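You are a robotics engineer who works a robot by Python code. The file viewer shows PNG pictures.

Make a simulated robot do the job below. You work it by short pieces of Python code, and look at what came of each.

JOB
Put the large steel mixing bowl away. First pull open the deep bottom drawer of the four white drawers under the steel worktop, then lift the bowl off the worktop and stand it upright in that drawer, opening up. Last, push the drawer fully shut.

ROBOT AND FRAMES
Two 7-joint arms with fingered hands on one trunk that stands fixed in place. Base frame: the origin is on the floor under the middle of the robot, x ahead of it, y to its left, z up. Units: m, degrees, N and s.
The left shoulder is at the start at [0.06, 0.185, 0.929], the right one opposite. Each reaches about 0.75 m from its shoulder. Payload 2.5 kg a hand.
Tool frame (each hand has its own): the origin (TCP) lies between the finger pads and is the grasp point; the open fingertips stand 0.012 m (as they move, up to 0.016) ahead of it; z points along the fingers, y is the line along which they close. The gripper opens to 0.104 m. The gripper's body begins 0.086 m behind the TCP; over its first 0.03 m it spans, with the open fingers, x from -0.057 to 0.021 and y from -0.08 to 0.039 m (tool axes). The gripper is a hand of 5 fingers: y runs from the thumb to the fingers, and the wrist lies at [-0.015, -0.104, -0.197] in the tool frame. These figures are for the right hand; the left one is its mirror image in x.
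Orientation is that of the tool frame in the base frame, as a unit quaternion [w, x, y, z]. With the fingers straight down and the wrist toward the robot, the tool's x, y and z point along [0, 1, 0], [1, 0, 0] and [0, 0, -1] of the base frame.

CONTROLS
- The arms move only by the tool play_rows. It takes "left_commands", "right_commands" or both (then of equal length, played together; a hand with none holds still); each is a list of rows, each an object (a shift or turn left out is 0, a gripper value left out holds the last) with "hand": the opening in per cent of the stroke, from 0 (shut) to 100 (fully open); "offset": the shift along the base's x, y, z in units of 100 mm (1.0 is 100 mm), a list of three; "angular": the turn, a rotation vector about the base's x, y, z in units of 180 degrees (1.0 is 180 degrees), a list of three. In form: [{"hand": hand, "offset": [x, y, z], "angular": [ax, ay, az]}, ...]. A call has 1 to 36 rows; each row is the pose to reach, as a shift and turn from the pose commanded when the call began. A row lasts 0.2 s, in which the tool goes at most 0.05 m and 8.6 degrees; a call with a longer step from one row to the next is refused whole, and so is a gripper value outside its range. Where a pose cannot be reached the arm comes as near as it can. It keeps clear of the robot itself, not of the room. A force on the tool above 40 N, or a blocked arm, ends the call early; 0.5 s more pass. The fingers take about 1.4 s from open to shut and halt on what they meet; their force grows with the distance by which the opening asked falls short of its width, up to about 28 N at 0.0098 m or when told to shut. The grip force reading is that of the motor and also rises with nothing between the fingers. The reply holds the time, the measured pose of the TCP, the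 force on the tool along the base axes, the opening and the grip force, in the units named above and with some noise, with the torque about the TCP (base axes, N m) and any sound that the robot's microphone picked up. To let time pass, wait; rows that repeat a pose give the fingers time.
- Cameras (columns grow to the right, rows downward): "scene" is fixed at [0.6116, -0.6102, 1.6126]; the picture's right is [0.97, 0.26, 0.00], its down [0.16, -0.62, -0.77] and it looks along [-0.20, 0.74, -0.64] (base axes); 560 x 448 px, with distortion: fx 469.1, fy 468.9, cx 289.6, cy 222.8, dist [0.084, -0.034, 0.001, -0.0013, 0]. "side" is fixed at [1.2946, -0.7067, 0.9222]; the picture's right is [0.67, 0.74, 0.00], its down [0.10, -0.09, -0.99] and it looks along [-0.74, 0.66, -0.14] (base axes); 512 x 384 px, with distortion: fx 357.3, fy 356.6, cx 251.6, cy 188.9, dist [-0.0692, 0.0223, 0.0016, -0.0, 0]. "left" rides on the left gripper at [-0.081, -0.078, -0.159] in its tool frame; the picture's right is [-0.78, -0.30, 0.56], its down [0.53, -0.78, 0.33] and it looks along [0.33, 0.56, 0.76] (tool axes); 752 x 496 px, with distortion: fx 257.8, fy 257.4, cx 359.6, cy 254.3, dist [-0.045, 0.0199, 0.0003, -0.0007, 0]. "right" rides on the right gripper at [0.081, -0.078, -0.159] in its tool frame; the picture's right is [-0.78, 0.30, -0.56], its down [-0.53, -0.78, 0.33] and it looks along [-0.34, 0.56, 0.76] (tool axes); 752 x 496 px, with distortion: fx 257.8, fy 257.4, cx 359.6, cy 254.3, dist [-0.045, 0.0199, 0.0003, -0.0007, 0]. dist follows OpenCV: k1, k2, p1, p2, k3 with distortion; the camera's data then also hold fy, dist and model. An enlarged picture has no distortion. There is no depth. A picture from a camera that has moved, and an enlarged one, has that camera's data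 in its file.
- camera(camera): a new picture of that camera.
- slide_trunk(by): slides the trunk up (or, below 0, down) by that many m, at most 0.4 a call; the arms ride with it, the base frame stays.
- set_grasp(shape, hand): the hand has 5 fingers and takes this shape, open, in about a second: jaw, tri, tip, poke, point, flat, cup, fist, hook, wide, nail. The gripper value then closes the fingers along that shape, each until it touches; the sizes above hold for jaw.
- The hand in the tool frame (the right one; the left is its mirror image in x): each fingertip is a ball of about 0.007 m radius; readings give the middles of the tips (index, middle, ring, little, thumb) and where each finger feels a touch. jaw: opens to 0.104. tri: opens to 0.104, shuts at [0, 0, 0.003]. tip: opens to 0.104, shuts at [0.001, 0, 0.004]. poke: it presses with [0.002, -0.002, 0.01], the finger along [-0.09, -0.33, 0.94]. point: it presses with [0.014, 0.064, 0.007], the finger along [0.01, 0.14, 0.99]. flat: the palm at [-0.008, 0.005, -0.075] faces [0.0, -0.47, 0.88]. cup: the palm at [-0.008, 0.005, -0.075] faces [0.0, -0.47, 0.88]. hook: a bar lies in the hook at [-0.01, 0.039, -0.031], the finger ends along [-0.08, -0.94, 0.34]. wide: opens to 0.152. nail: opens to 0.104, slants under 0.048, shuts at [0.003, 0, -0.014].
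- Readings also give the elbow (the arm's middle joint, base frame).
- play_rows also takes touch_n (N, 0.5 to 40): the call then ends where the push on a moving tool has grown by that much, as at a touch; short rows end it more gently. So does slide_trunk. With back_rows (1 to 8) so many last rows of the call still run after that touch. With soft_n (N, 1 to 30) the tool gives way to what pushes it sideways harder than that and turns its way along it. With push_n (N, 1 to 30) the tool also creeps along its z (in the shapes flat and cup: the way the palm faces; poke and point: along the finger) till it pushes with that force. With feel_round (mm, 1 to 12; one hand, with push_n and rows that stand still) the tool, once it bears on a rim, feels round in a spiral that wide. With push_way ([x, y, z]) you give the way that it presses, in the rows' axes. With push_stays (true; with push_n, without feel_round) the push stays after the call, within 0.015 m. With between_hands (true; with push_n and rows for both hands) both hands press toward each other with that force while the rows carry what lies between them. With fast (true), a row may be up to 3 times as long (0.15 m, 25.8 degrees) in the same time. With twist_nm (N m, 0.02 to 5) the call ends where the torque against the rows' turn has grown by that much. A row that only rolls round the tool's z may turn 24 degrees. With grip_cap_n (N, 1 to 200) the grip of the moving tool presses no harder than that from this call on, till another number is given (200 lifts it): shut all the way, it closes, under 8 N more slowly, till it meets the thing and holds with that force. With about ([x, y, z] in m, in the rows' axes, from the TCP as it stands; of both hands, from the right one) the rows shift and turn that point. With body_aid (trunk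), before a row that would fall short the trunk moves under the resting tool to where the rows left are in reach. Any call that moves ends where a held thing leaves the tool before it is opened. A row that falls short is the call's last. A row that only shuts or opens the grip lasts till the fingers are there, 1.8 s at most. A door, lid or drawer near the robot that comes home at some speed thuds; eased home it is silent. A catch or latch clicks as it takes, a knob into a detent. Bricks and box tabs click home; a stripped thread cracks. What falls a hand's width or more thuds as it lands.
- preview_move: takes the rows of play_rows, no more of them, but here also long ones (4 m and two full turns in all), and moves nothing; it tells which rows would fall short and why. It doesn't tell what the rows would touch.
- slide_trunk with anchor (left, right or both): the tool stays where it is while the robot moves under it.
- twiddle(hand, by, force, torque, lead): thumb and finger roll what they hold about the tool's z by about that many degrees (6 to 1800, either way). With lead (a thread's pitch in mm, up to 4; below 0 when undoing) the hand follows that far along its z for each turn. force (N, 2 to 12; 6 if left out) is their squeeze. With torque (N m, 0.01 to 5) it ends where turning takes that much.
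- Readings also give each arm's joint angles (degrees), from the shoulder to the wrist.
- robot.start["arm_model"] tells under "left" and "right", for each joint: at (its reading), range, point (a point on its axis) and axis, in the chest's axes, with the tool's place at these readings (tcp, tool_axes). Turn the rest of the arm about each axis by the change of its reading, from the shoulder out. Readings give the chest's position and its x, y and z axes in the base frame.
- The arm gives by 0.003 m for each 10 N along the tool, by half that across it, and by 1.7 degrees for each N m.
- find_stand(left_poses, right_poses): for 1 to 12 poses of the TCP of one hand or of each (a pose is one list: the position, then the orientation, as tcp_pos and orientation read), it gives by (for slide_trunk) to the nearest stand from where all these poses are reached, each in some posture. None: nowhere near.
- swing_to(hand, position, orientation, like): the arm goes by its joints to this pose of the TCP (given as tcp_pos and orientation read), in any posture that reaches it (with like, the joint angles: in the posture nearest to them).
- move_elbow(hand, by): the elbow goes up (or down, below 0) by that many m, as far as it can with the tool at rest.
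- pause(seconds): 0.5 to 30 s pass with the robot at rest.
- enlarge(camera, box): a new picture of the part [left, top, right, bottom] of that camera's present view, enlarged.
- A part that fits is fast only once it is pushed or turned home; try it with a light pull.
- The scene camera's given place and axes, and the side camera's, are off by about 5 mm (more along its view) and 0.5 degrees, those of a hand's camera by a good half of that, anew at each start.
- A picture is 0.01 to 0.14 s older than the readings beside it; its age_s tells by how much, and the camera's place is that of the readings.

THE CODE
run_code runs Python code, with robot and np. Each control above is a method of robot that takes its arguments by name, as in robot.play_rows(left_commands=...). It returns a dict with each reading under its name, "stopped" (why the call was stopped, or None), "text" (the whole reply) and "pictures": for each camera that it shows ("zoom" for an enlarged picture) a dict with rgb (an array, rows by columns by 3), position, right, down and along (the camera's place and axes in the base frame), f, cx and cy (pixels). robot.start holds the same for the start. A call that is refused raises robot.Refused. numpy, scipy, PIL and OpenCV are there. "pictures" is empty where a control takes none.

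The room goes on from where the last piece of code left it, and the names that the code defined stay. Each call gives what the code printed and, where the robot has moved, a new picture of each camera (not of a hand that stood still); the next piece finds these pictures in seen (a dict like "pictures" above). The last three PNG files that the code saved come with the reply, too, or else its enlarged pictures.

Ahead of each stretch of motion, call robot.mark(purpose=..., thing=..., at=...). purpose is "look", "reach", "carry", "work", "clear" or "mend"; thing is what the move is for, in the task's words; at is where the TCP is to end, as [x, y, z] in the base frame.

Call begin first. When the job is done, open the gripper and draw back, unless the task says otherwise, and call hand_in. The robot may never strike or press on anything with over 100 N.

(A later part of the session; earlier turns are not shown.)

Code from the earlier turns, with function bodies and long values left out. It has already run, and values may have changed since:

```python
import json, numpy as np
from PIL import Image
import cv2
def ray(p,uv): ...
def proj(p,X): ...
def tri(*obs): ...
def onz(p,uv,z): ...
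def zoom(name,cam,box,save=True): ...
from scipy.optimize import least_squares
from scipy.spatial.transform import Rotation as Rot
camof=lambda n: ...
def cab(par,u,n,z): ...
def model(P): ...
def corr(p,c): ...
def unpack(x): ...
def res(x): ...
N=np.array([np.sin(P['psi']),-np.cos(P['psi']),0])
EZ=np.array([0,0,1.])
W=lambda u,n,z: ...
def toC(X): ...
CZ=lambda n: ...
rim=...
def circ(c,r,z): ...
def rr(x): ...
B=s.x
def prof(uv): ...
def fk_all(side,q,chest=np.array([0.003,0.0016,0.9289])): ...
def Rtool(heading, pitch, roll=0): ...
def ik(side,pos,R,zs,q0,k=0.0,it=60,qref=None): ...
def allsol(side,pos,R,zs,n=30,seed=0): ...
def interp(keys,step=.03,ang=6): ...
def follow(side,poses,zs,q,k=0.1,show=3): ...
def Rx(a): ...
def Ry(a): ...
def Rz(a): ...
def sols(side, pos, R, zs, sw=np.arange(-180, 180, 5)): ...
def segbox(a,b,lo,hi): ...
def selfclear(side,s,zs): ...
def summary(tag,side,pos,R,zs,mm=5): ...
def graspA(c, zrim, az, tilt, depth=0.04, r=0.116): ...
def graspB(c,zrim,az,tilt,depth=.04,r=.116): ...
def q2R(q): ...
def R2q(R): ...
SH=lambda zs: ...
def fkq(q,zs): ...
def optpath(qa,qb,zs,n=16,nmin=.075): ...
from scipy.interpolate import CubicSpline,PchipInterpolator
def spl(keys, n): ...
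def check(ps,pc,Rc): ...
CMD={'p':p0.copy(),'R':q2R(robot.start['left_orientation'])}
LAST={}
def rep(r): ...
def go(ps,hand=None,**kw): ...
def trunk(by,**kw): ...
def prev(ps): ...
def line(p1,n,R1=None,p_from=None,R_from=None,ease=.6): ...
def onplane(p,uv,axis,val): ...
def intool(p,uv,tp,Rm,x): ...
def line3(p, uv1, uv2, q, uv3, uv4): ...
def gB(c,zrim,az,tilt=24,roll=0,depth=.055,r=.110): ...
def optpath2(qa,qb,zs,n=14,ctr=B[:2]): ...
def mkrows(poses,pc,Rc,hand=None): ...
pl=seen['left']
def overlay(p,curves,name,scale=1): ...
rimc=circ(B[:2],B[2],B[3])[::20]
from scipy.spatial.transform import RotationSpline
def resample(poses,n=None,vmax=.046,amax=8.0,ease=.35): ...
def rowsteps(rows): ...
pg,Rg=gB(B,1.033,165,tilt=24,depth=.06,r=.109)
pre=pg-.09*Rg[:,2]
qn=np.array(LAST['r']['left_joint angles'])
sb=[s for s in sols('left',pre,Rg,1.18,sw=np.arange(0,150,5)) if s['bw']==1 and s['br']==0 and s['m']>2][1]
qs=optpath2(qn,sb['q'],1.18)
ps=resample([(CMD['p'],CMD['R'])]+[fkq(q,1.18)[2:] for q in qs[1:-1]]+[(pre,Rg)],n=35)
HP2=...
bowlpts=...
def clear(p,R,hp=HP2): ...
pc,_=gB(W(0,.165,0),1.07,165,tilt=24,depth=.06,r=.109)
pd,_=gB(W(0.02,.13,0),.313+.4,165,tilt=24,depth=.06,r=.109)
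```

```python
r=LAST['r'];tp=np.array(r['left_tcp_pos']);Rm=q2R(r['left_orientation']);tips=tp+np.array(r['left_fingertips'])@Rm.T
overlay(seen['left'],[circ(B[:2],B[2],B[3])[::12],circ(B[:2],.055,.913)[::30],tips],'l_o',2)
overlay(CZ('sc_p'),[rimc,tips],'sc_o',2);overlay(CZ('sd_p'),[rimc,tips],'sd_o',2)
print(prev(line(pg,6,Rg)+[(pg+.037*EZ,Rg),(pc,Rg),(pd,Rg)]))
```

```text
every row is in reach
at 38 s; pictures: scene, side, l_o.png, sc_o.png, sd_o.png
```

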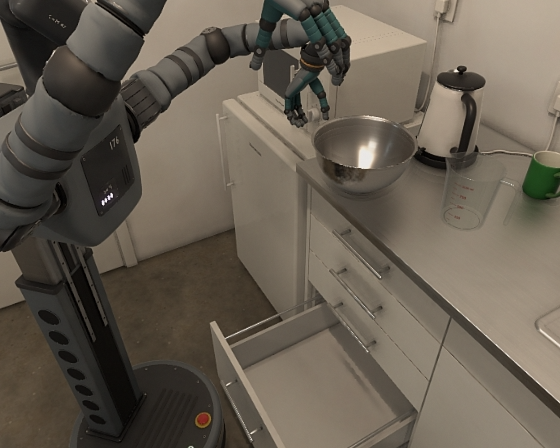

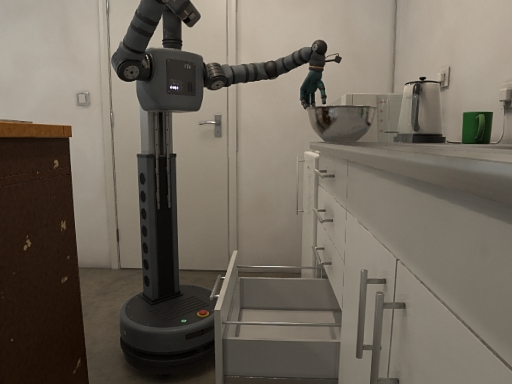

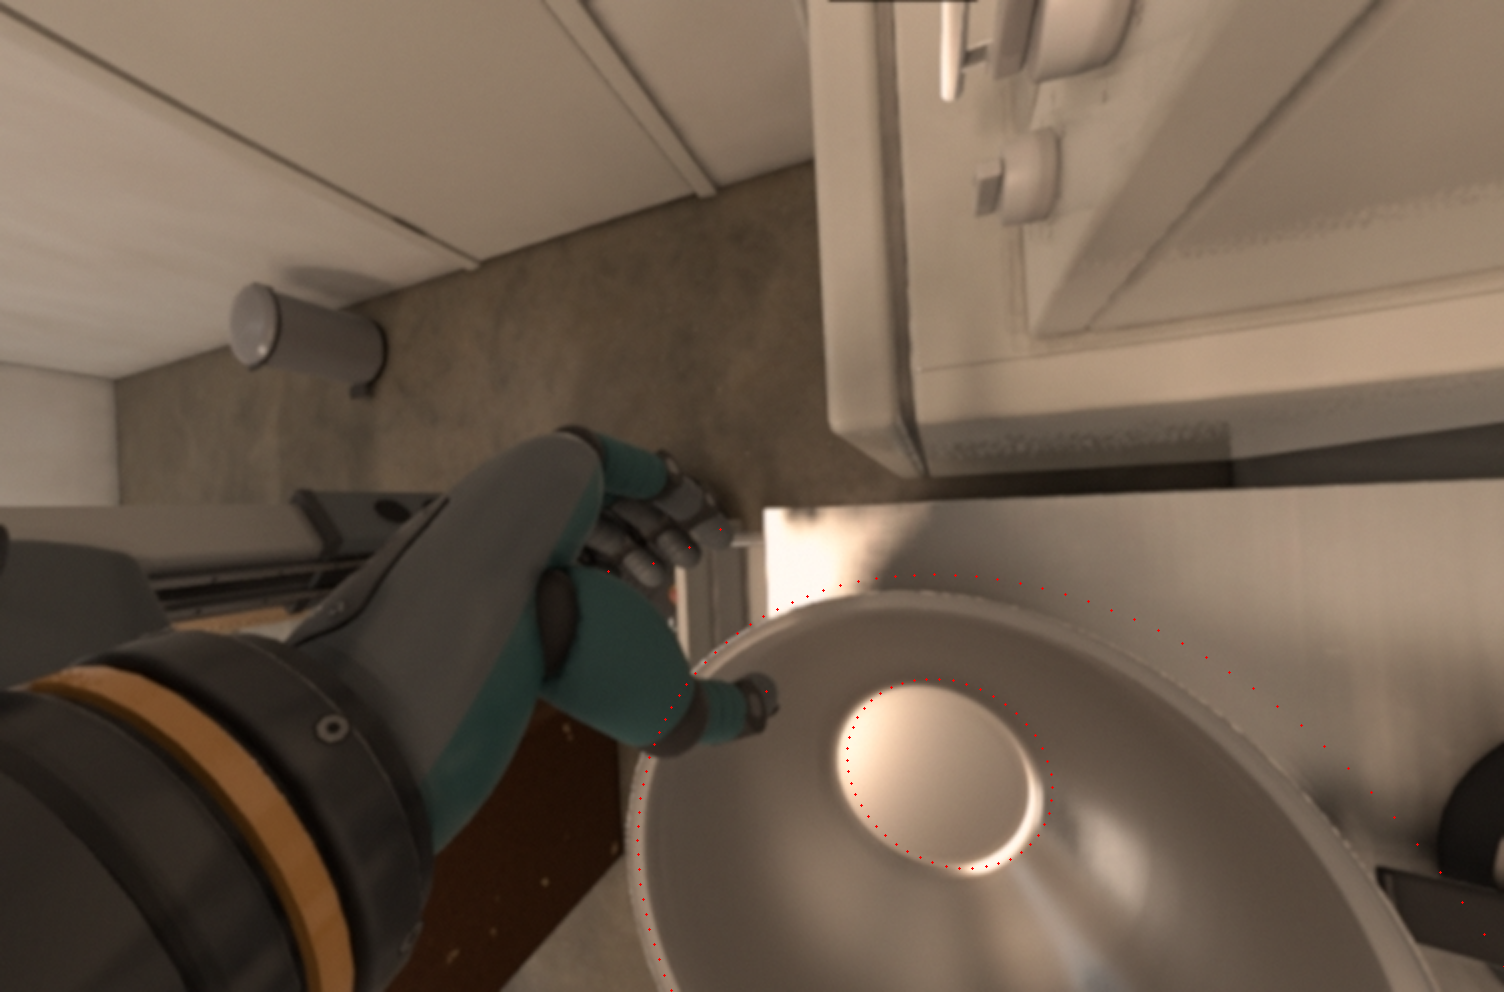

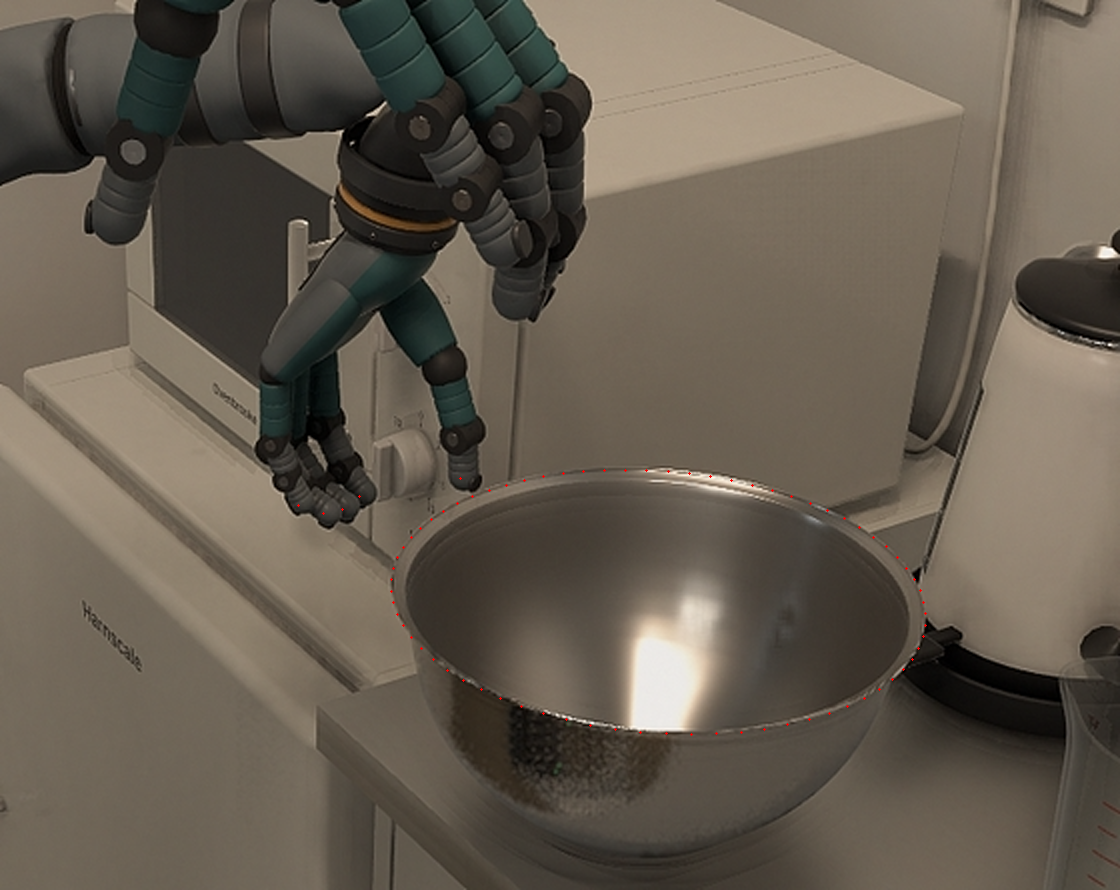

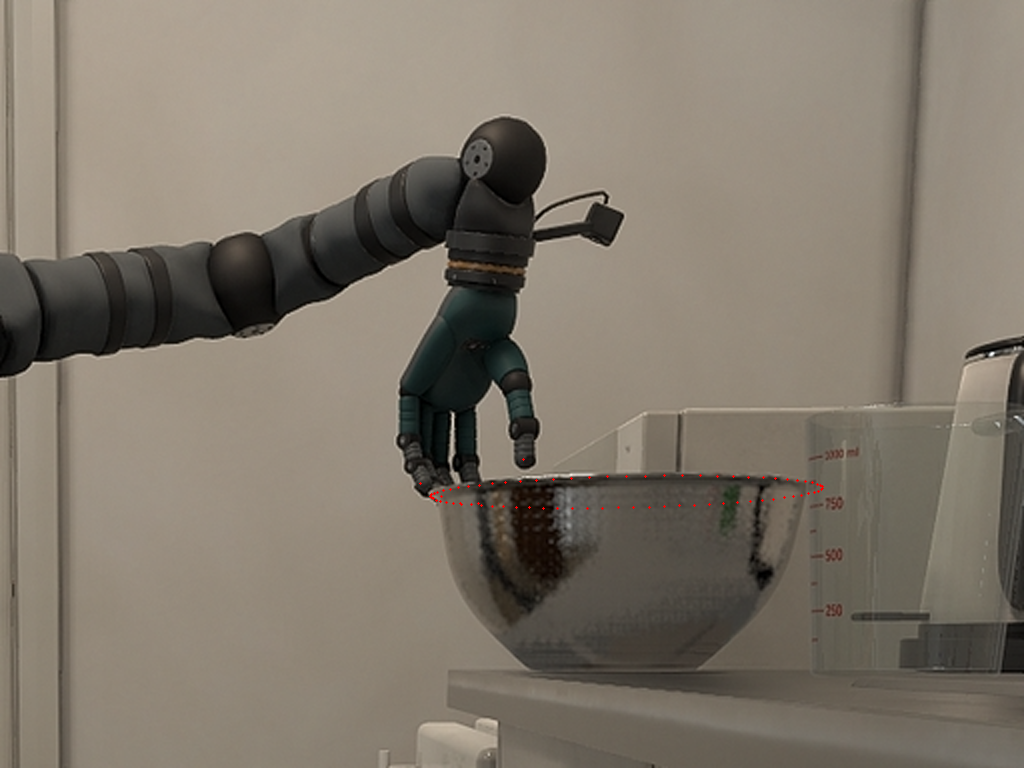

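```python
pts_l=(np.array([(700,664),(770,617),(850,592),(930,591),(1020,602),(1100,632),(1200,697),(1300,790),(1380,885),(1432,985),(640,765),(626,830),(632,900),(660,985)])+.5)/2-.5
pL=seen['left'] if 'left' in seen else None
th=np.linspace(0,2*np.pi,4001)
def rr2(x,w=1):
    r=[]
    for n in('sc_b','sd_b'):
        uv=proj(CZ(n),circ(x[:2],x[2],x[3])+np.array([0,0,0]))
        for q in rim[n]:r.append(w*np.linalg.norm(uv-q,axis=1).min()/2)
    uv=proj(pL,circ(x[:2],x[2],x[3]))
    for q in pts_l:r.append(np.linalg.norm(uv-q,axis=1).min())
    return r
s=least_squares(rr2,B,loss='soft_l1',diff_step=1e-3);print(s.x,np.round(s.fun,1))
s2=least_squares(lambda x:rr2([x[0],x[1],.1305,x[2]],0),[B[0],B[1],B[3]],diff_step=1e-3);print(s2.x,np.round(s2.fun[-14:],1))
s3=least_squares(lambda x:rr2([x[0],x[1],.1305,1.033],0),[B[0],B[1]],diff_step=1e-3);print(s3.x,np.round(s3.fun[-14:],1))
print(B,pL['position'],pL['age_s'])
```

```text
[0.5191977  0.4315872  0.12750789 1.03481929] [2.3 0.1 1.  1.3 2.3 4.  5.5 6.3 6.5 5.5 3.2 1.4 0.5 0.8 1.8 2.5 2.2 1.  0.5 0.6 1.  0.9 0.4 0.6 1.5 0.4 2.4 1.9 0.8 2.4 1.1 4.6 0.7 0.7 0.1 1.6]
[0.52068255 0.42864501 1.02809843] [0.6 0.7 0.1 0.9 1.5 1.4 0.7 1.2 1.4 0.6 0.8 1.1 0.8 0.2]
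[0.52010859 0.42831668] [1.7 0.8 0.7 0.1 2.5 2.3 0.2 1.8 0.6 4.4 3.4 2.3 3.1 4.8]
[0.52342258 0.43894131 0.1311888  1.03293896] [0.4133 0.5509 1.2325] 0.025
at 38 s; pictures: none, as the robot has not moved
```

```python
pg2=pg+np.array([-.002,-.003,0])
r=go(line(pg2,7,Rg,ease=.9),hand=np.interp(np.arange(7),[0,3,6],[50,50,40]))
if r['stopped'] is None and np.linalg.norm(r['left_force'])<4:
    r=go([(pg2,Rg)],hand=0)
zoom('sc_g','scene',[270,70,430,210]);zoom('sd_g','side',[270,60,400,160]);
```

```text
stopped None clock 39.6
tcp [0.4164 0.4618 0.9718] cab [-0.2286 -0.0393  0.9718] err [ 0.3 -2.4 -1.2] [ 0.   0.2 -0.1]
clock: 39.6
left_orientation: [0.125, -0.595, 0.777, -0.164]
left_force: [-0.3, -0.2, -0.7]
left_ft_torque: [0.02, -0.03, 0.01]
left_grip_width: 0.0425
left_grip_force: 0.1
left_shape: jaw
left_fingertips: [[-0.0068, 0.0283, 0.0042], [0.0112, 0.0281, 0.0042], [0.0273, 0.0283, -0.0002], [0.0417, 0.0299, -0.0116], [0.0003, -0.0282, 0.0026]]
left_joint angles: [110.4, 69.3, -114.9, 73.2, -84.6, 99.1, -13.1]
left_elbow: [0.1678, 0.4322, 1.212]
left joints allow a turn about the tool's z of: [140.0, -190.0]
trunk travel left (down, up): [-0.734, 0.116]
chest position: [0.0035, 0.0027, 1.1776]
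stopped None clock 41.9
tcp [0.4166 0.4621 0.9722] cab [-0.2286 -0.0396  0.9722] err [ 0.5 -2.1 -0.8] [-0.1 -0.  -0.2]
clock: 41.9
left_orientation: [0.126, -0.594, 0.777, -0.166]
left_force: [-0.7, 0.2, -0.6]
left_mean force: [-0.28, -0.05, -0.07]
left_ft_torque: [-0.01, -0.01, -0.03]
left_grip_width: 0.0002
left_grip_force: 28.2
left_shape: jaw
left_fingertips: [[-0.0059, 0.0048, 0.005], [0.0107, 0.0051, 0.004], [0.0278, 0.0022, 0.0015], [0.0432, 0.0049, -0.0112], [-0.0002, -0.0076, 0.0028]]
left_touch: [[-0.0046, -0.0003, 0.0057], [0.0096, -0.0015, 0.0038], [0.0276, -0.0025, 0.0004], -, [-0.001, -0.0024, 0.0033]]
left_joint angles: [110.4, 69.2, -114.9, 73.0, -84.6, 99.2, -13.2]
left_elbow: [0.1697, 0.4307, 1.2092]
left joints allow a turn about the tool's z of: [140.0, -190.0]
trunk travel left (down, up): [-0.734, 0.116]
chest position: [0.0034, 0.0027, 1.1776]
sc_g {'position': array([ 0.6116, -0.6102,  1.6126]), 'right': array([0.9665, 0.2568, 0.    ]), 'down': array([ 0.1638, -0.6164, -0.7702]), 'along': array([-0.1978,  0.7444, -0.6378]), 'f': 1504.7, 'cx': 87.6, 'cy': 486.4, 'age_s': 0.021, 'rgb': (445, 560, 3)}
sd_g {'position': array([ 1.2946, -0.7067,  0.9222]), 'right': array([0.669 , 0.7433, 0.    ]), 'down': array([ 0.1046, -0.0941, -0.9901]), 'along': array([-0.7359,  0.6623, -0.1407]), 'f': 1329.9, 'cx': -60.3, 'cy': 491.7, 'age_s': 0.021, 'rgb': (384, 512, 3)}
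at 42 s; pictures: scene, left, side, sc_g.png, sd_g.png
```

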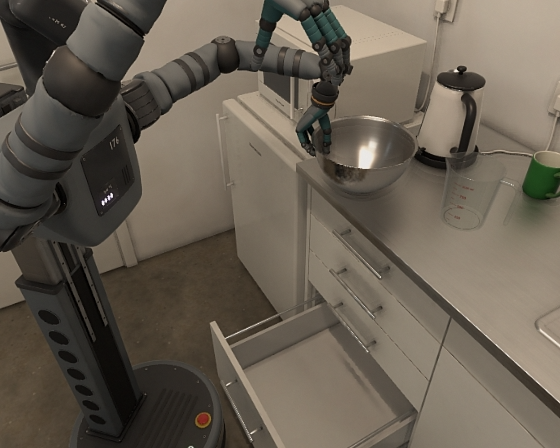

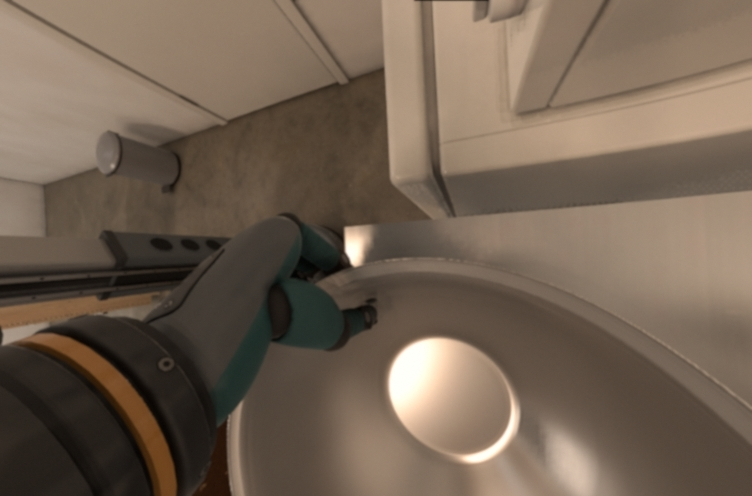

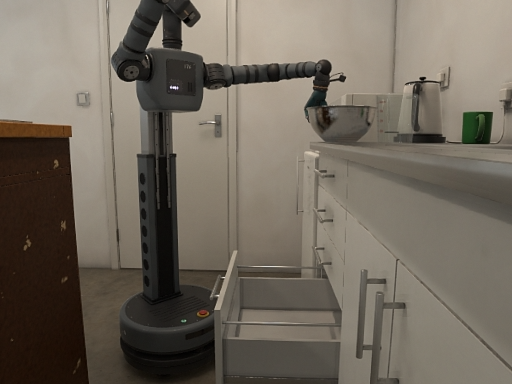

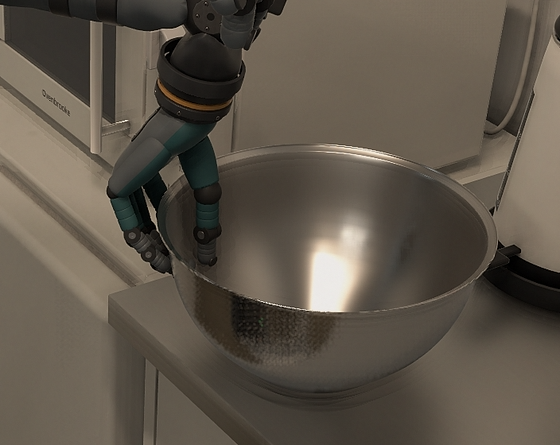

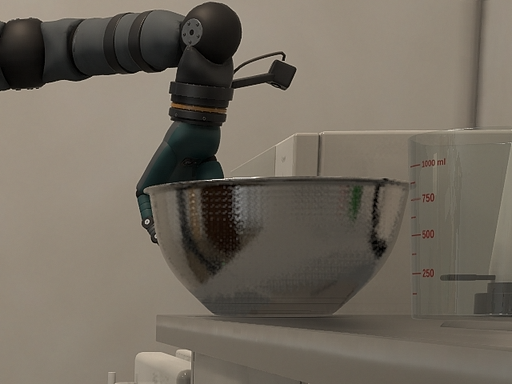

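```python
pL0=seen['left'];r_grip=LAST['r']
robot.mark(purpose='carry',thing='large steel mixing bowl',at=[float(v) for v in gB(W(0.02,.13,0),.313,165,tilt=24,depth=.06,r=.109)[0]])
r=go(line(pg2+.042*EZ+.006*N,6,Rg,ease=.8))
zoom('sc_g2','scene',[270,60,430,200]);zoom('sd_g2','side',[270,60,400,160]);
```

```text
stopped None clock 43.4
tcp [0.4128 0.4603 1.0145] cab [-0.2301 -0.0357  1.0145] err [ 0.9  0.4 -0.5] [-0.1  0.3 -0.1]
clock: 43.4
left_orientation: [0.124, -0.595, 0.777, -0.164]
left_force: [0.5, 0.5, -3.3]
left_ft_torque: [0.07, 0.32, -0.03]
left_grip_width: 0.0002
left_grip_force: 28.0
left_shape: jaw
left_fingertips: [[-0.0066, 0.0042, 0.005], [0.0084, 0.0032, 0.004], [0.0279, -0.0015, -0.0005], [0.0428, 0.0021, -0.0121], [-0.0016, -0.0066, 0.0017]]
left_touch: [[-0.0064, 0.0014, 0.0058], [0.0066, -0.0008, 0.0047], [0.025, -0.0068, 0.0002], -, [-0.0006, -0.0037, 0.0028]]
left_joint angles: [117.7, 69.1, -115.8, 73.8, -83.8, 105.6, -12.8]
left_elbow: [0.1634, 0.4307, 1.2266]
left joints allow a turn about the tool's z of: [150.0, -200.0]
trunk travel left (down, up): [-0.734, 0.116]
chest position: [0.0047, 0.0033, 1.1786]
sc_g2 {'position': array([ 0.6116, -0.6102,  1.6126]), 'right': array([0.9665, 0.2568, 0.    ]), 'down': array([ 0.1638, -0.6164, -0.7702]), 'along': array([-0.1978,  0.7444, -0.6378]), 'f': 1505.6, 'cx': 87.4, 'cy': 518.1, 'age_s': 0.041, 'rgb': (445, 560, 3)}
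sd_g2 {'position': array([ 1.2946, -0.7067,  0.9222]), 'right': array([0.669 , 0.7433, 0.    ]), 'down': array([ 0.1046, -0.0941, -0.9901]), 'along': array([-0.7359,  0.6623, -0.1407]), 'f': 1329.9, 'cx': -60.3, 'cy': 491.7, 'age_s': 0.042, 'rgb': (384, 512, 3)}
at 43 s; pictures: scene, left, side, sc_g2.png, sd_g2.png
```

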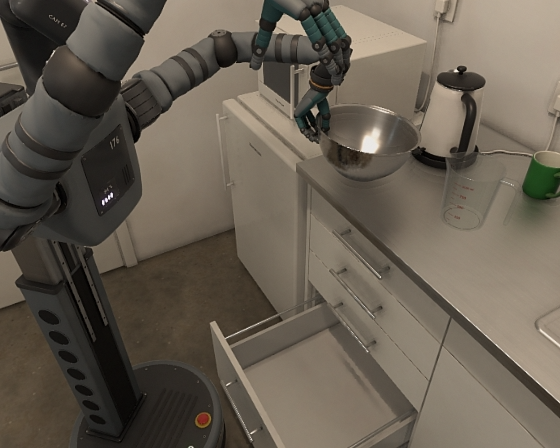

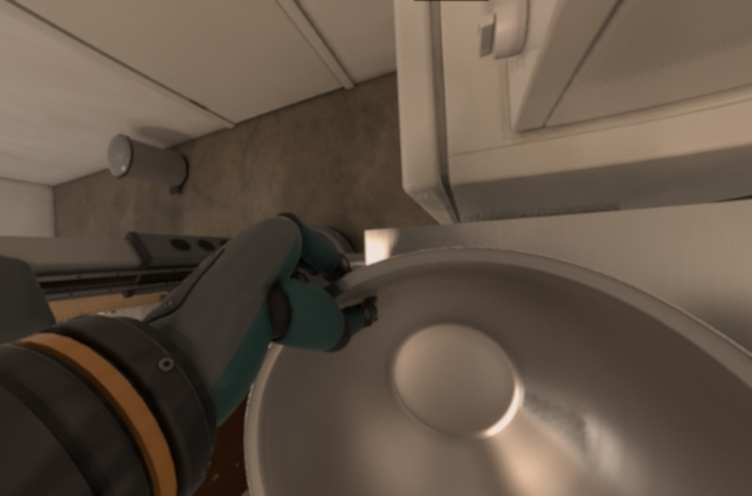

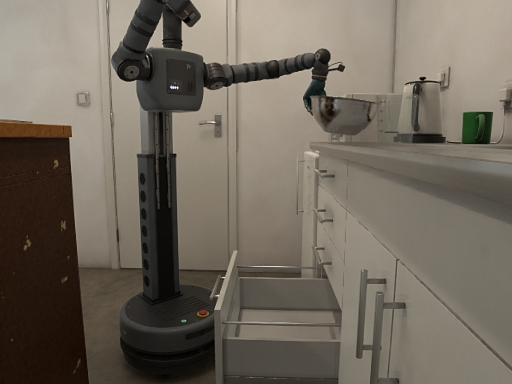

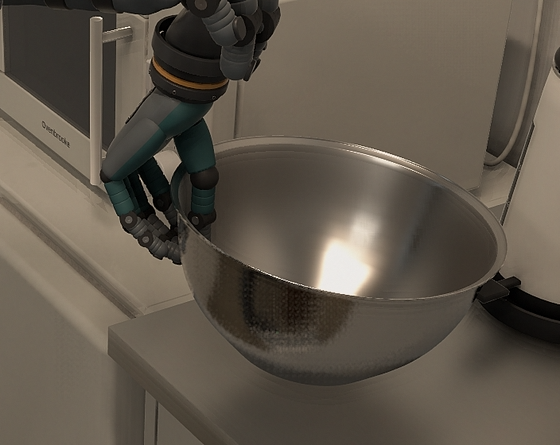

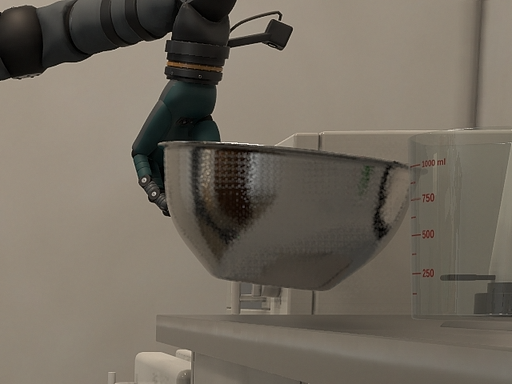

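```python
th=np.linspace(0,2*np.pi,2001)
def circ3(x,r=.1305,h=0):
    R=Rot.from_rotvec([x[3],x[4],0]).as_matrix();return x[:3]+np.c_[r*np.cos(th),r*np.sin(th),np.full_like(th,h)]@R.T
def fitrim(obs,x0):
    def f(x):
        r=[]
        for p,pts,w in obs:
            uv=proj(p,circ3(x))
            for q in pts:r.append(w*np.linalg.norm(uv-q,axis=1).min())
        return r
    s=least_squares(lambda y:f(y-1),np.array(x0)+1,loss='soft_l1',diff_step=2e-4);x=s.x-1
    nrm=Rot.from_rotvec([x[3],x[4],0]).apply(EZ)
    print('centre',x[:3].round(4),toC(x[:3]),'normal',nrm.round(3),'tilt %.1f'%np.degrees(np.arccos(nrm[2])),'res',np.round(np.abs(s.fun).mean(),2),np.round(np.abs(s.fun).max(),2))
    return x,nrm
o1=(CZ('sc_g2'),[(220,141),(260,137),(330,140),(400,155),(460,183),(498,220),(508,250),(496,278),(450,296),(390,299),(320,291),(250,268),(205,239),(180,210),(172,185)],1)
o2=(CZ('sd_g2'),[(158,144),(200,141),(260,144),(320,151),(380,160),(410,166)],1)
pL1=seen['left']
o3=(pL1,[(365,264),(400,253),(450,248),(500,250),(560,259),(620,281),(690,320),(750,365),(258,370),(246,410),(245,450),(250,490)],1)
x1,n1=fitrim([o1,o2],[.525,.435,1.06,0,.15])
x2,n2=fitrim([o3],x1)
o0=(pL0,[(365,264),(400,258),(450,258),(500,268),(560,289),(620,322),(690,375),(750,430),(232,400),(227,440),(232,490)],1)
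x0_,n0=fitrim([o0],[.523,.435,1.033,0,0])
overlay(CZ('sc_g2'),[circ3(x1)[::30]],'o1',2);overlay(CZ('sd_g2'),[circ3(x1)[::30],circ3(x1,.056,-.122)[::40]],'o2',2);overlay(pL1,[circ3(x2)[::20]],'o3',1)
```

```text
centre [0.5308 0.4495 1.0644] [-0.139  -0.1116  1.0644] normal [0.128 0.04  0.991] tilt 7.7 res 1.01 2.54
centre [0.5249 0.4405 1.055 ] [-0.1368 -0.101   1.055 ] normal [0.128 0.044 0.991] tilt 7.8 res 0.9 1.74
centre [0.5181 0.4258 1.024 ] [-0.1312 -0.0858  1.024 ] normal [0.002 0.004 1.   ] tilt 0.3 res 1.14 2.17
at 43 s; pictures: o1.png, o2.png, o3.png
```

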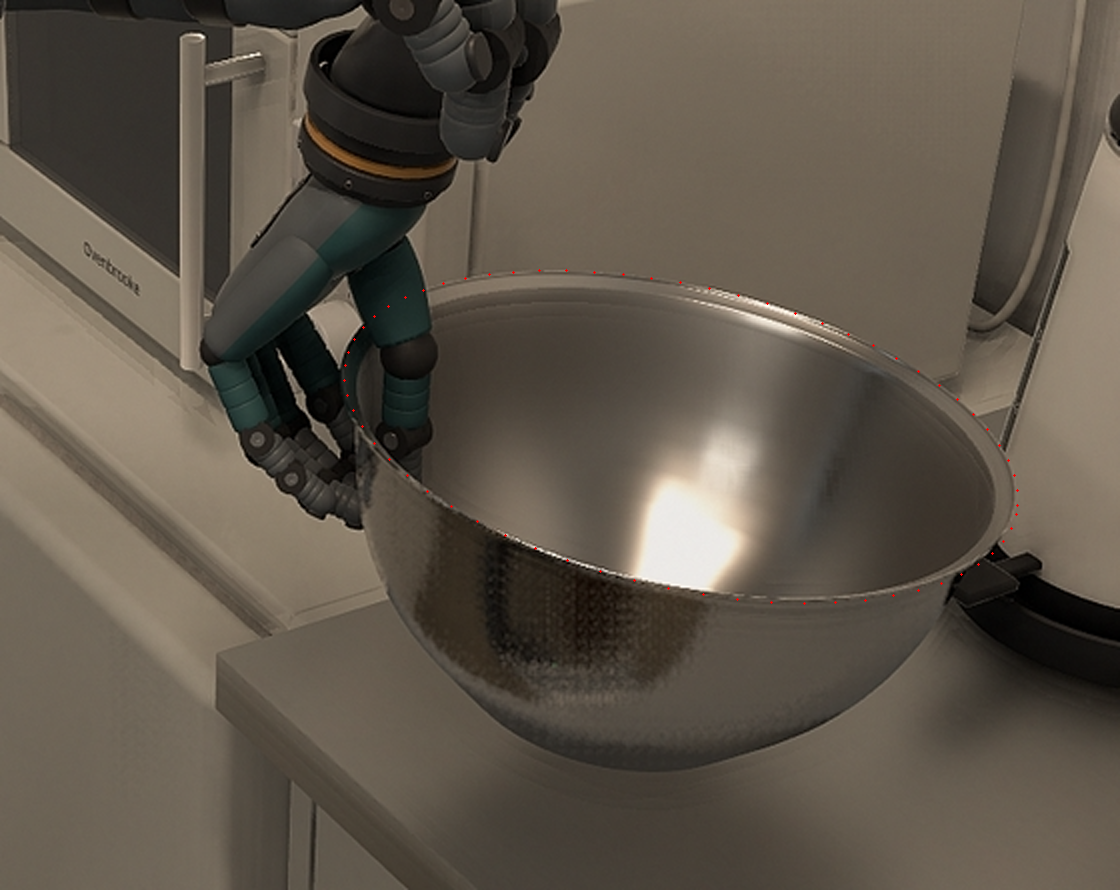

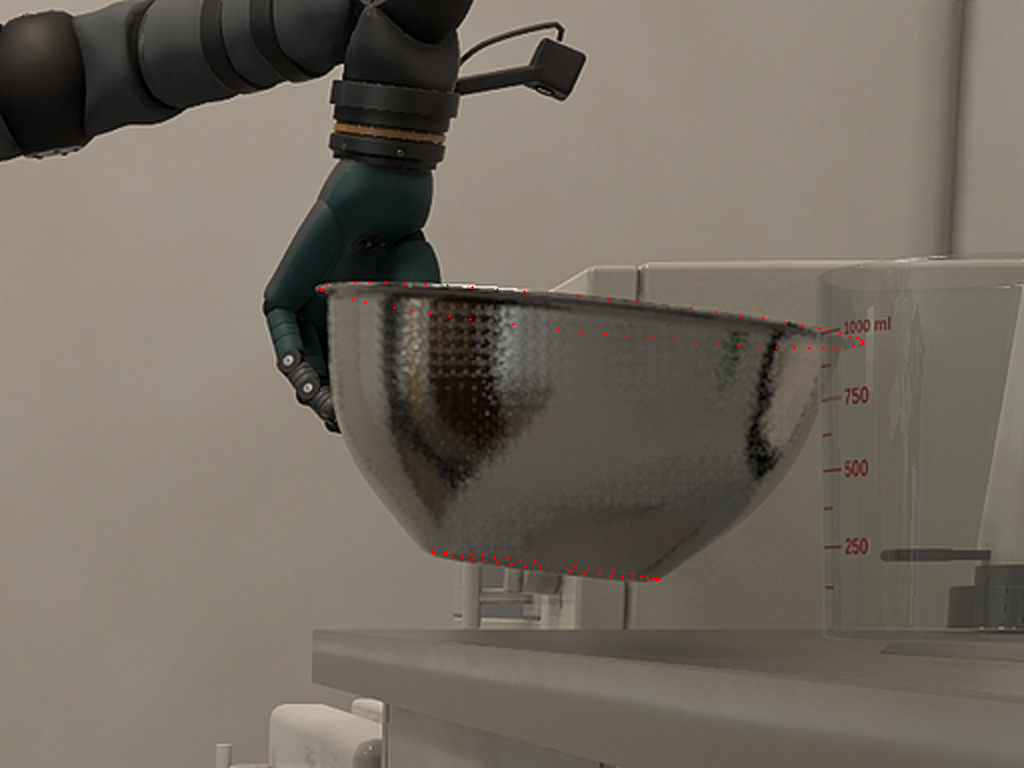

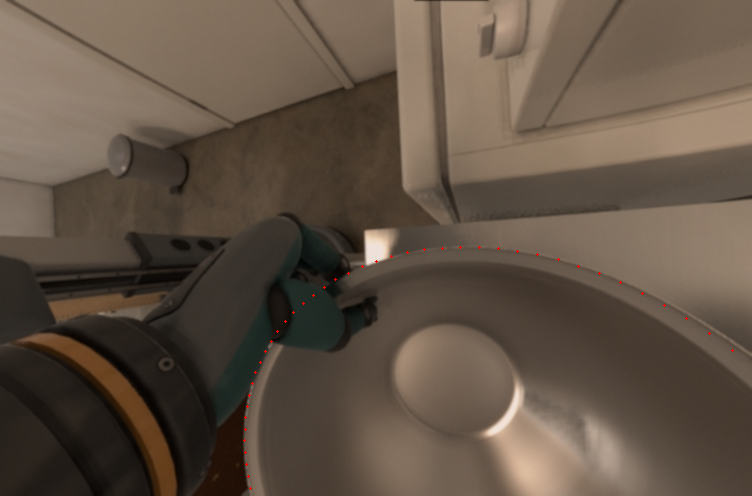

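```python
r=LAST['r'];tp=np.array(r['left_tcp_pos']);Rm=q2R(r['left_orientation'])
cT=Rm.T@(x1[:3]-tp);nT=Rm.T@n1;print(cT.round(4),nT.round(3))
ax=np.cross(n1,EZ);Rlev=Rot.from_rotvec(ax/np.linalg.norm(ax)*np.arccos(n1[2])).as_matrix()@Rm
def holdpose(u,n,z,yaw=0,lev=1):
    R=Rot.from_rotvec(lev*Rot.from_matrix(Rlev@CMD_R0.T).as_rotvec()).as_matrix()@CMD_R0
    R=Rz(np.radians(yaw))@R
    return W(u,n,z)-R@cT,R
CMD_R0=CMD['R'].copy()
for yaw in(0,-8):
    p_,R_=holdpose(.02,.13,.313,yaw)
    HP3=np.array([[-.012,.045,-.035],[.052,.045,-.04],[.058,.045,-.075],[-.025,.047,-.078],[.058,0,-.1],[-.081,-.078,-.159],[.015,-.104,-.197]])
    print(yaw,'tcp',toC(p_));print(toC(p_+HP3@R_.T))
c1=toC(CMD['p']+CMD['R']@cT);print(c1)
K=np.array([(*c1,0,0),(-.128,-.02,1.075,-1,.5),(-.08,.10,1.07,-3,.9),(-.02,.165,1.02,-6,1),(.02,.17,.94,-8,1)])
d=np.linalg.norm(np.diff(K[:,:3],axis=0),axis=1);t=np.r_[0,np.cumsum(d)];f=PchipInterpolator(t,K)
s=np.linspace(0,1,21)[1:];s=.2*s+.8*(3*s**2-2*s**3)
KK=f(s*t[-1]);ps=[holdpose(*k) for k in KK];print(KK.round(3)[::2]);print(check(ps,CMD['p'],CMD['R']))
# clearance of the bowl's wall from the worktop's edge
prof_=np.array([(.131,0),(.122,-.013),(.116,-.042),(.102,-.073),(.078,-.103),(.056,-.123),(0,-.123)])
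print([round(np.min(np.hypot(np.maximum(0,k[1]-prof_[:,0]-.001),np.maximum(0,k[2]+prof_[:,1]-.91))),3) for k in KK])
tail=[holdpose(.02,.168,.53+.36,-8),holdpose(.02,.135,.45+.36,-8),holdpose(.02,.128,.313+.36,-8)]
print(prev(ps+tail))
```

```text
[-0.0203 -0.127   0.0012] [-0.069 -0.502 -0.862]
0 tcp [-0.0675  0.1991  0.2489]
[[-0.1221  0.2175  0.2573]
 [-0.0921  0.2743  0.2571]
 [-0.1033  0.2901  0.2869]
 [-0.1476  0.2202  0.2942]
 [-0.079   0.2796  0.331 ]
 [-0.1128  0.1461  0.4307]
 [-0.0603  0.2301  0.4699]]
-8 tcp [-0.0762  0.1862  0.2489]
[[-0.1329  0.1969  0.2573]
 [-0.1111  0.2573  0.2571]
 [-0.1244  0.2714  0.2869]
 [-0.1585  0.196   0.2942]
 [-0.0989  0.2644  0.331 ]
 [-0.1138  0.1275  0.4307]
 [-0.0734  0.2179  0.4699]]
[-0.1397 -0.1107  1.0655]
[[-0.139 -0.104  1.067 -0.059  0.042]
 [-0.137 -0.078  1.07  -0.314  0.2  ]
 [-0.132 -0.039  1.074 -0.757  0.413]
 [-0.121  0.009  1.075 -1.386  0.617]
 [-0.1    0.063  1.073 -2.197  0.805]
 [-0.073  0.111  1.068 -3.32   0.92 ]
 [-0.039  0.153  1.041 -5.047  0.986]
 [-0.011  0.167  1.008 -6.432  1.   ]
 [ 0.007  0.169  0.973 -7.343  1.   ]
 [ 0.017  0.17   0.947 -7.875  1.   ]]
[0.029 0.921]
[np.float64(0.034), np.float64(0.035), np.float64(0.037), np.float64(0.04), np.float64(0.041), np.float64(0.042), np.float64(0.042), np.float64(0.041), np.float64(0.04), np.float64(0.049), np.float64(0.063), np.float64(0.07), np.float64(0.077), np.float64(0.074), np.float64(0.068), np.float64(0.064), np.float64(0.056), np.float64(0.053), np.float64(0.053), np.float64(0.048)]
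every row is in reach
at 43 s; pictures: scene, side
```

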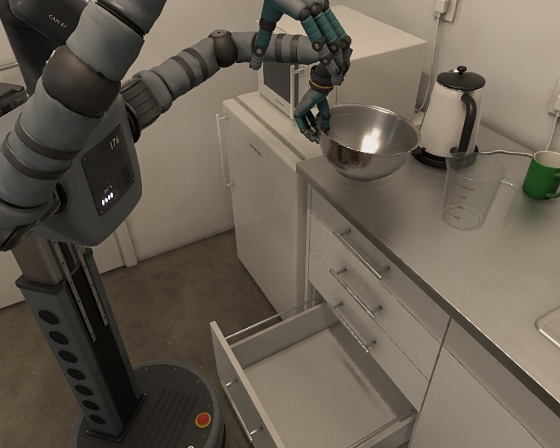

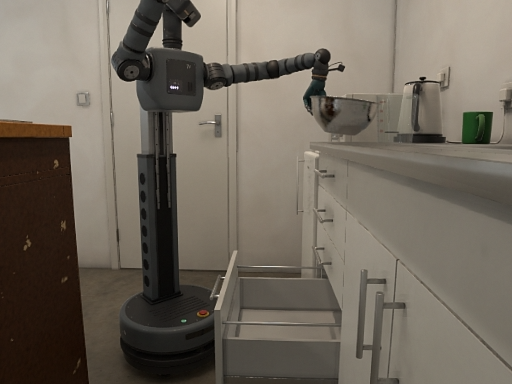

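```python
YW=-20
p_,R_=holdpose(.02,.13,.313,YW);print(toC(p_+HP3@R_.T))
K=np.array([(*c1,0,0),(-.128,-.02,1.075,-3,.5),(-.08,.10,1.07,-9,.9),(-.02,.165,1.02,-16,1),(.02,.17,.94,YW,1)])
f=PchipInterpolator(t,K);KK=f(s*t[-1]);ps=[holdpose(*k) for k in KK]
tail=[holdpose(.02,.168,.53+.36,YW),holdpose(.02,.135,.45+.36,YW),holdpose(.02,.128,.313+.36,YW)]
txt=prev(ps+tail);print(txt,check(ps,CMD['p'],CMD['R']))
if txt.startswith('every'):
    r=go(ps)
    zoom('sc_c','scene',[220,130,400,290]);zoom('sd_c','side',[220,80,380,200]);
```

```text
[[-0.1435  0.1636  0.2573]
 [-0.1347  0.2272  0.2571]
 [-0.1506  0.2383  0.2869]
 [-0.1683  0.1574  0.2942]
 [-0.1242  0.2367  0.331 ]
 [-0.1103  0.0998  0.4307]
 [-0.0897  0.1966  0.4699]]
every row is in reach [0.027 2.065]
stopped None clock 47.9
tcp [0.3447 0.1874 0.8749] cab [-0.0851  0.2054  0.8749] err [ 0.2 -0.7 -1. ] [-0.1  0.1 -0.2]
clock: 47.9
left_orientation: [0.149, -0.437, 0.86, -0.216]
left_force: [0.1, -1.2, -3.4]
left_ft_torque: [0.17, 0.3, 0.04]
left_grip_width: 0.0002
left_grip_force: 27.6
left_shape: jaw
left_fingertips: [[-0.0063, 0.0048, 0.0059], [0.01, 0.0034, 0.004], [0.0269, -0.0032, -0.0009], [0.0428, 0.0021, -0.0121], [-0.0016, -0.0066, 0.0017]]
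left_touch: [[-0.0066, 0.0011, 0.0044], [0.0084, -0.0008, 0.0036], [0.0257, -0.0079, 0.0002], -, [-0.0001, -0.0017, 0.002]]
left_joint angles: [99.2, 52.3, -121.0, 127.2, -98.9, 75.5, 40.1]
left_elbow: [0.2366, 0.3898, 1.1977]
left joints allow a turn about the tool's z of: [80.0, -140.0]
trunk travel left (down, up): [-0.734, 0.116]
chest position: [0.0044, 0.0013, 1.1801]
sc_c {'position': array([ 0.6116, -0.6102,  1.6126]), 'right': array([0.9665, 0.2568, 0.    ]), 'down': array([ 0.1638, -0.6164, -0.7702]), 'along': array([-0.1978,  0.7444, -0.6378]), 'f': 1308.4, 'cx': 223.3, 'cy': 258.2, 'age_s': 0.036, 'rgb': (445, 560, 3)}
sd_c {'position': array([ 1.2946, -0.7067,  0.9222]), 'right': array([0.669 , 0.7433, 0.    ]), 'down': array([ 0.1046, -0.0941, -0.9901]), 'along': array([-0.7359,  0.6623, -0.1407]), 'f': 1123.2, 'cx': 101.0, 'cy': 348.8, 'age_s': 0.037, 'rgb': (384, 512, 3)}
at 48 s; pictures: scene, left, side, sc_c.png, sd_c.png
```

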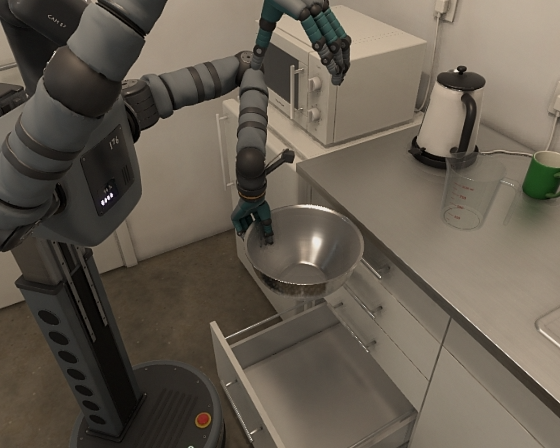

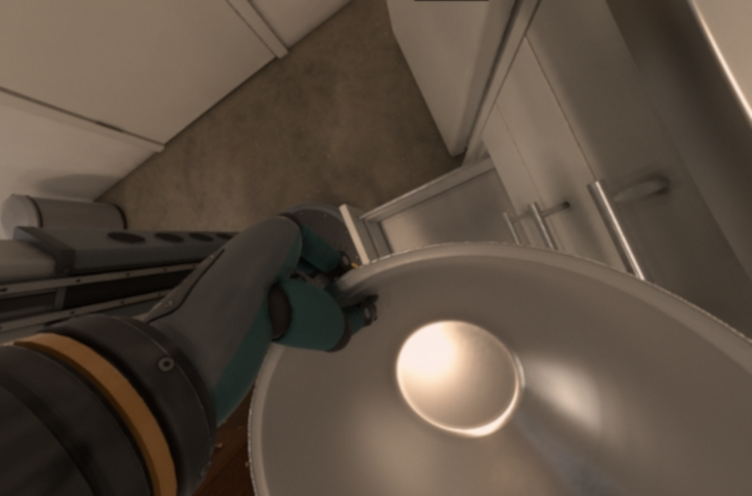

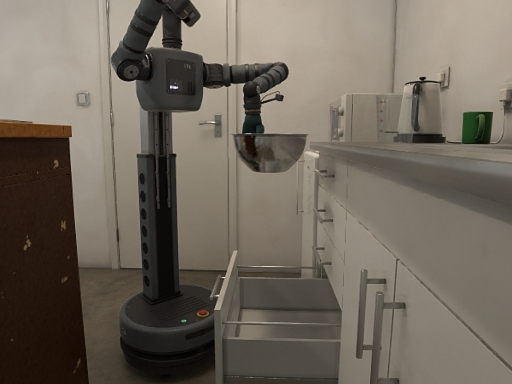

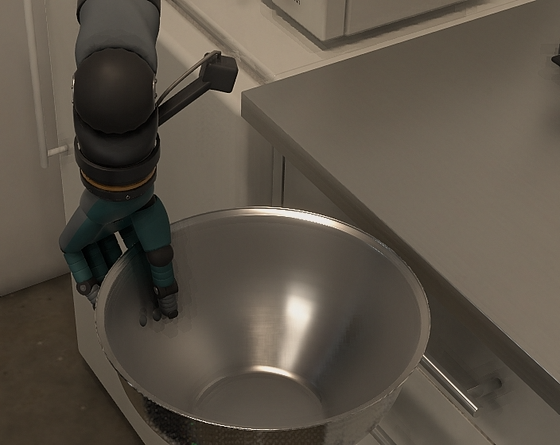

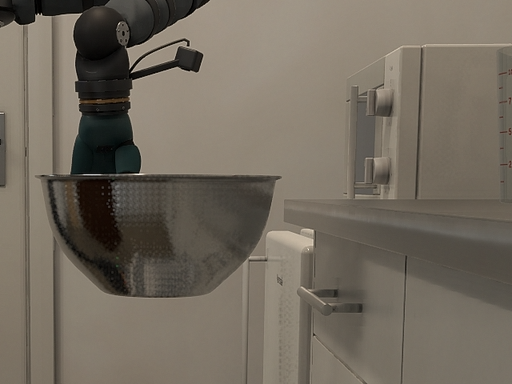

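```python
o1=(CZ('sc_c'),[(200,214),(260,206),(320,213),(375,238),(412,272),(430,320),(420,365),(385,402),(330,422),(260,429),(190,417),(135,390),(102,350),(95,310),(108,270)],1)
o2=(CZ('sd_c'),[(35,176),(100,175),(160,174),(220,175),(282,177)],1)
x3,n3=fitrim([o1,o2],[*W(.02,.17,.94),0,0])
print('edges n',onplane(CZ('sd_c'),(35,176),0,.02),onplane(CZ('sd_c'),(282,177),0,.02),'bottom',onplane(CZ('sd_c'),(160,297),0,.075))
o3=(seen['left'],[(365,263),(400,251),(450,243),(500,242),(560,249),(620,269),(690,305),(750,343),(262,365),(249,410),(248,450),(254,490)],1)
x4,n4=fitrim([o3],x3)
r=LAST['r'];tp=np.array(r['left_tcp_pos']);Rm=q2R(r['left_orientation']);print(Rm.T@(x3[:3]-tp),cT,Rm.T@n3,nT)
```

```text
centre [0.4443 0.1396 0.9373] [0.0191 0.1687 0.9373] normal [0.008 0.003 1.   ] tilt 0.5 res 0.89 3.6
edges n [0.02   0.2977 0.9377] [0.02   0.0378 0.936 ] bottom [0.075  0.1648 0.8147]
centre [0.4402 0.1336 0.9306] [0.0204 0.1759 0.9306] normal [0.007 0.    1.   ] tilt 0.4 res 0.65 2.09
[-0.02230025 -0.12489105  0.00207454] [-0.02032295 -0.12696923  0.00123456] [-0.07423731 -0.50598718 -0.85934033] [-0.06945054 -0.50233547 -0.86187917]
at 48 s; pictures: none, as the robot has not moved
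```

```python
r=trunk(-.36)
zoom('sd_e','side',[200,170,360,350]);zoom('sc_e','scene',[200,220,420,420]);
```

```text
stopped None clock 52.8
tcp [0.3447 0.1858 0.5163] cab [-0.084   0.2065  0.5163] err [ 0.2 -2.3  0.4] [-0.1  0.1 -0.2]
clock: 52.8
left_orientation: [0.149, -0.437, 0.86, -0.216]
left_force: [0.0, 0.2, -3.7]
left_ft_torque: [0.18, 0.3, 0.0]
left_grip_width: 0.0002
left_grip_force: 27.9
left_shape: jaw
left_fingertips: [[-0.0063, 0.0048, 0.0059], [0.0106, 0.0023, 0.0032], [0.0269, -0.0032, -0.0009], [0.0428, 0.0021, -0.0121], [-0.0016, -0.0066, 0.0017]]
left_touch: [[-0.0072, 0.0007, 0.005], [0.009, -0.0018, 0.0041], [0.0257, -0.0085, -0.0009], -, [0.0001, -0.0022, 0.0023]]
left_joint angles: [100.2, 51.7, -122.2, 126.9, -98.6, 74.7, 40.2]
left_elbow: [0.2428, 0.3844, 0.8431]
trunk travel left (down, up): [-0.374, 0.476]
chest position: [0.0025, 0.0022, 0.8218]
sd_e {'position': array([ 1.2946, -0.7067,  0.9222]), 'right': array([0.669 , 0.7433, 0.    ]), 'down': array([ 0.1046, -0.0941, -0.9901]), 'along': array([-0.7359,  0.6623, -0.1407]), 'f': 748.5, 'cx': 195.2, 'cy': 40.1, 'age_s': 0.039, 'rgb': (384, 512, 3)}
sc_e {'position': array([ 0.6116, -0.6102,  1.6126]), 'right': array([0.9665, 0.2568, 0.    ]), 'down': array([ 0.1638, -0.6164, -0.7702]), 'along': array([-0.1978,  0.7444, -0.6378]), 'f': 1059.6, 'cx': 234.2, 'cy': 6.3, 'age_s': 0.038, 'rgb': (445, 560, 3)}
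at 53 s; pictures: scene, right, left, side, sd_e.png, sc_e.png
```

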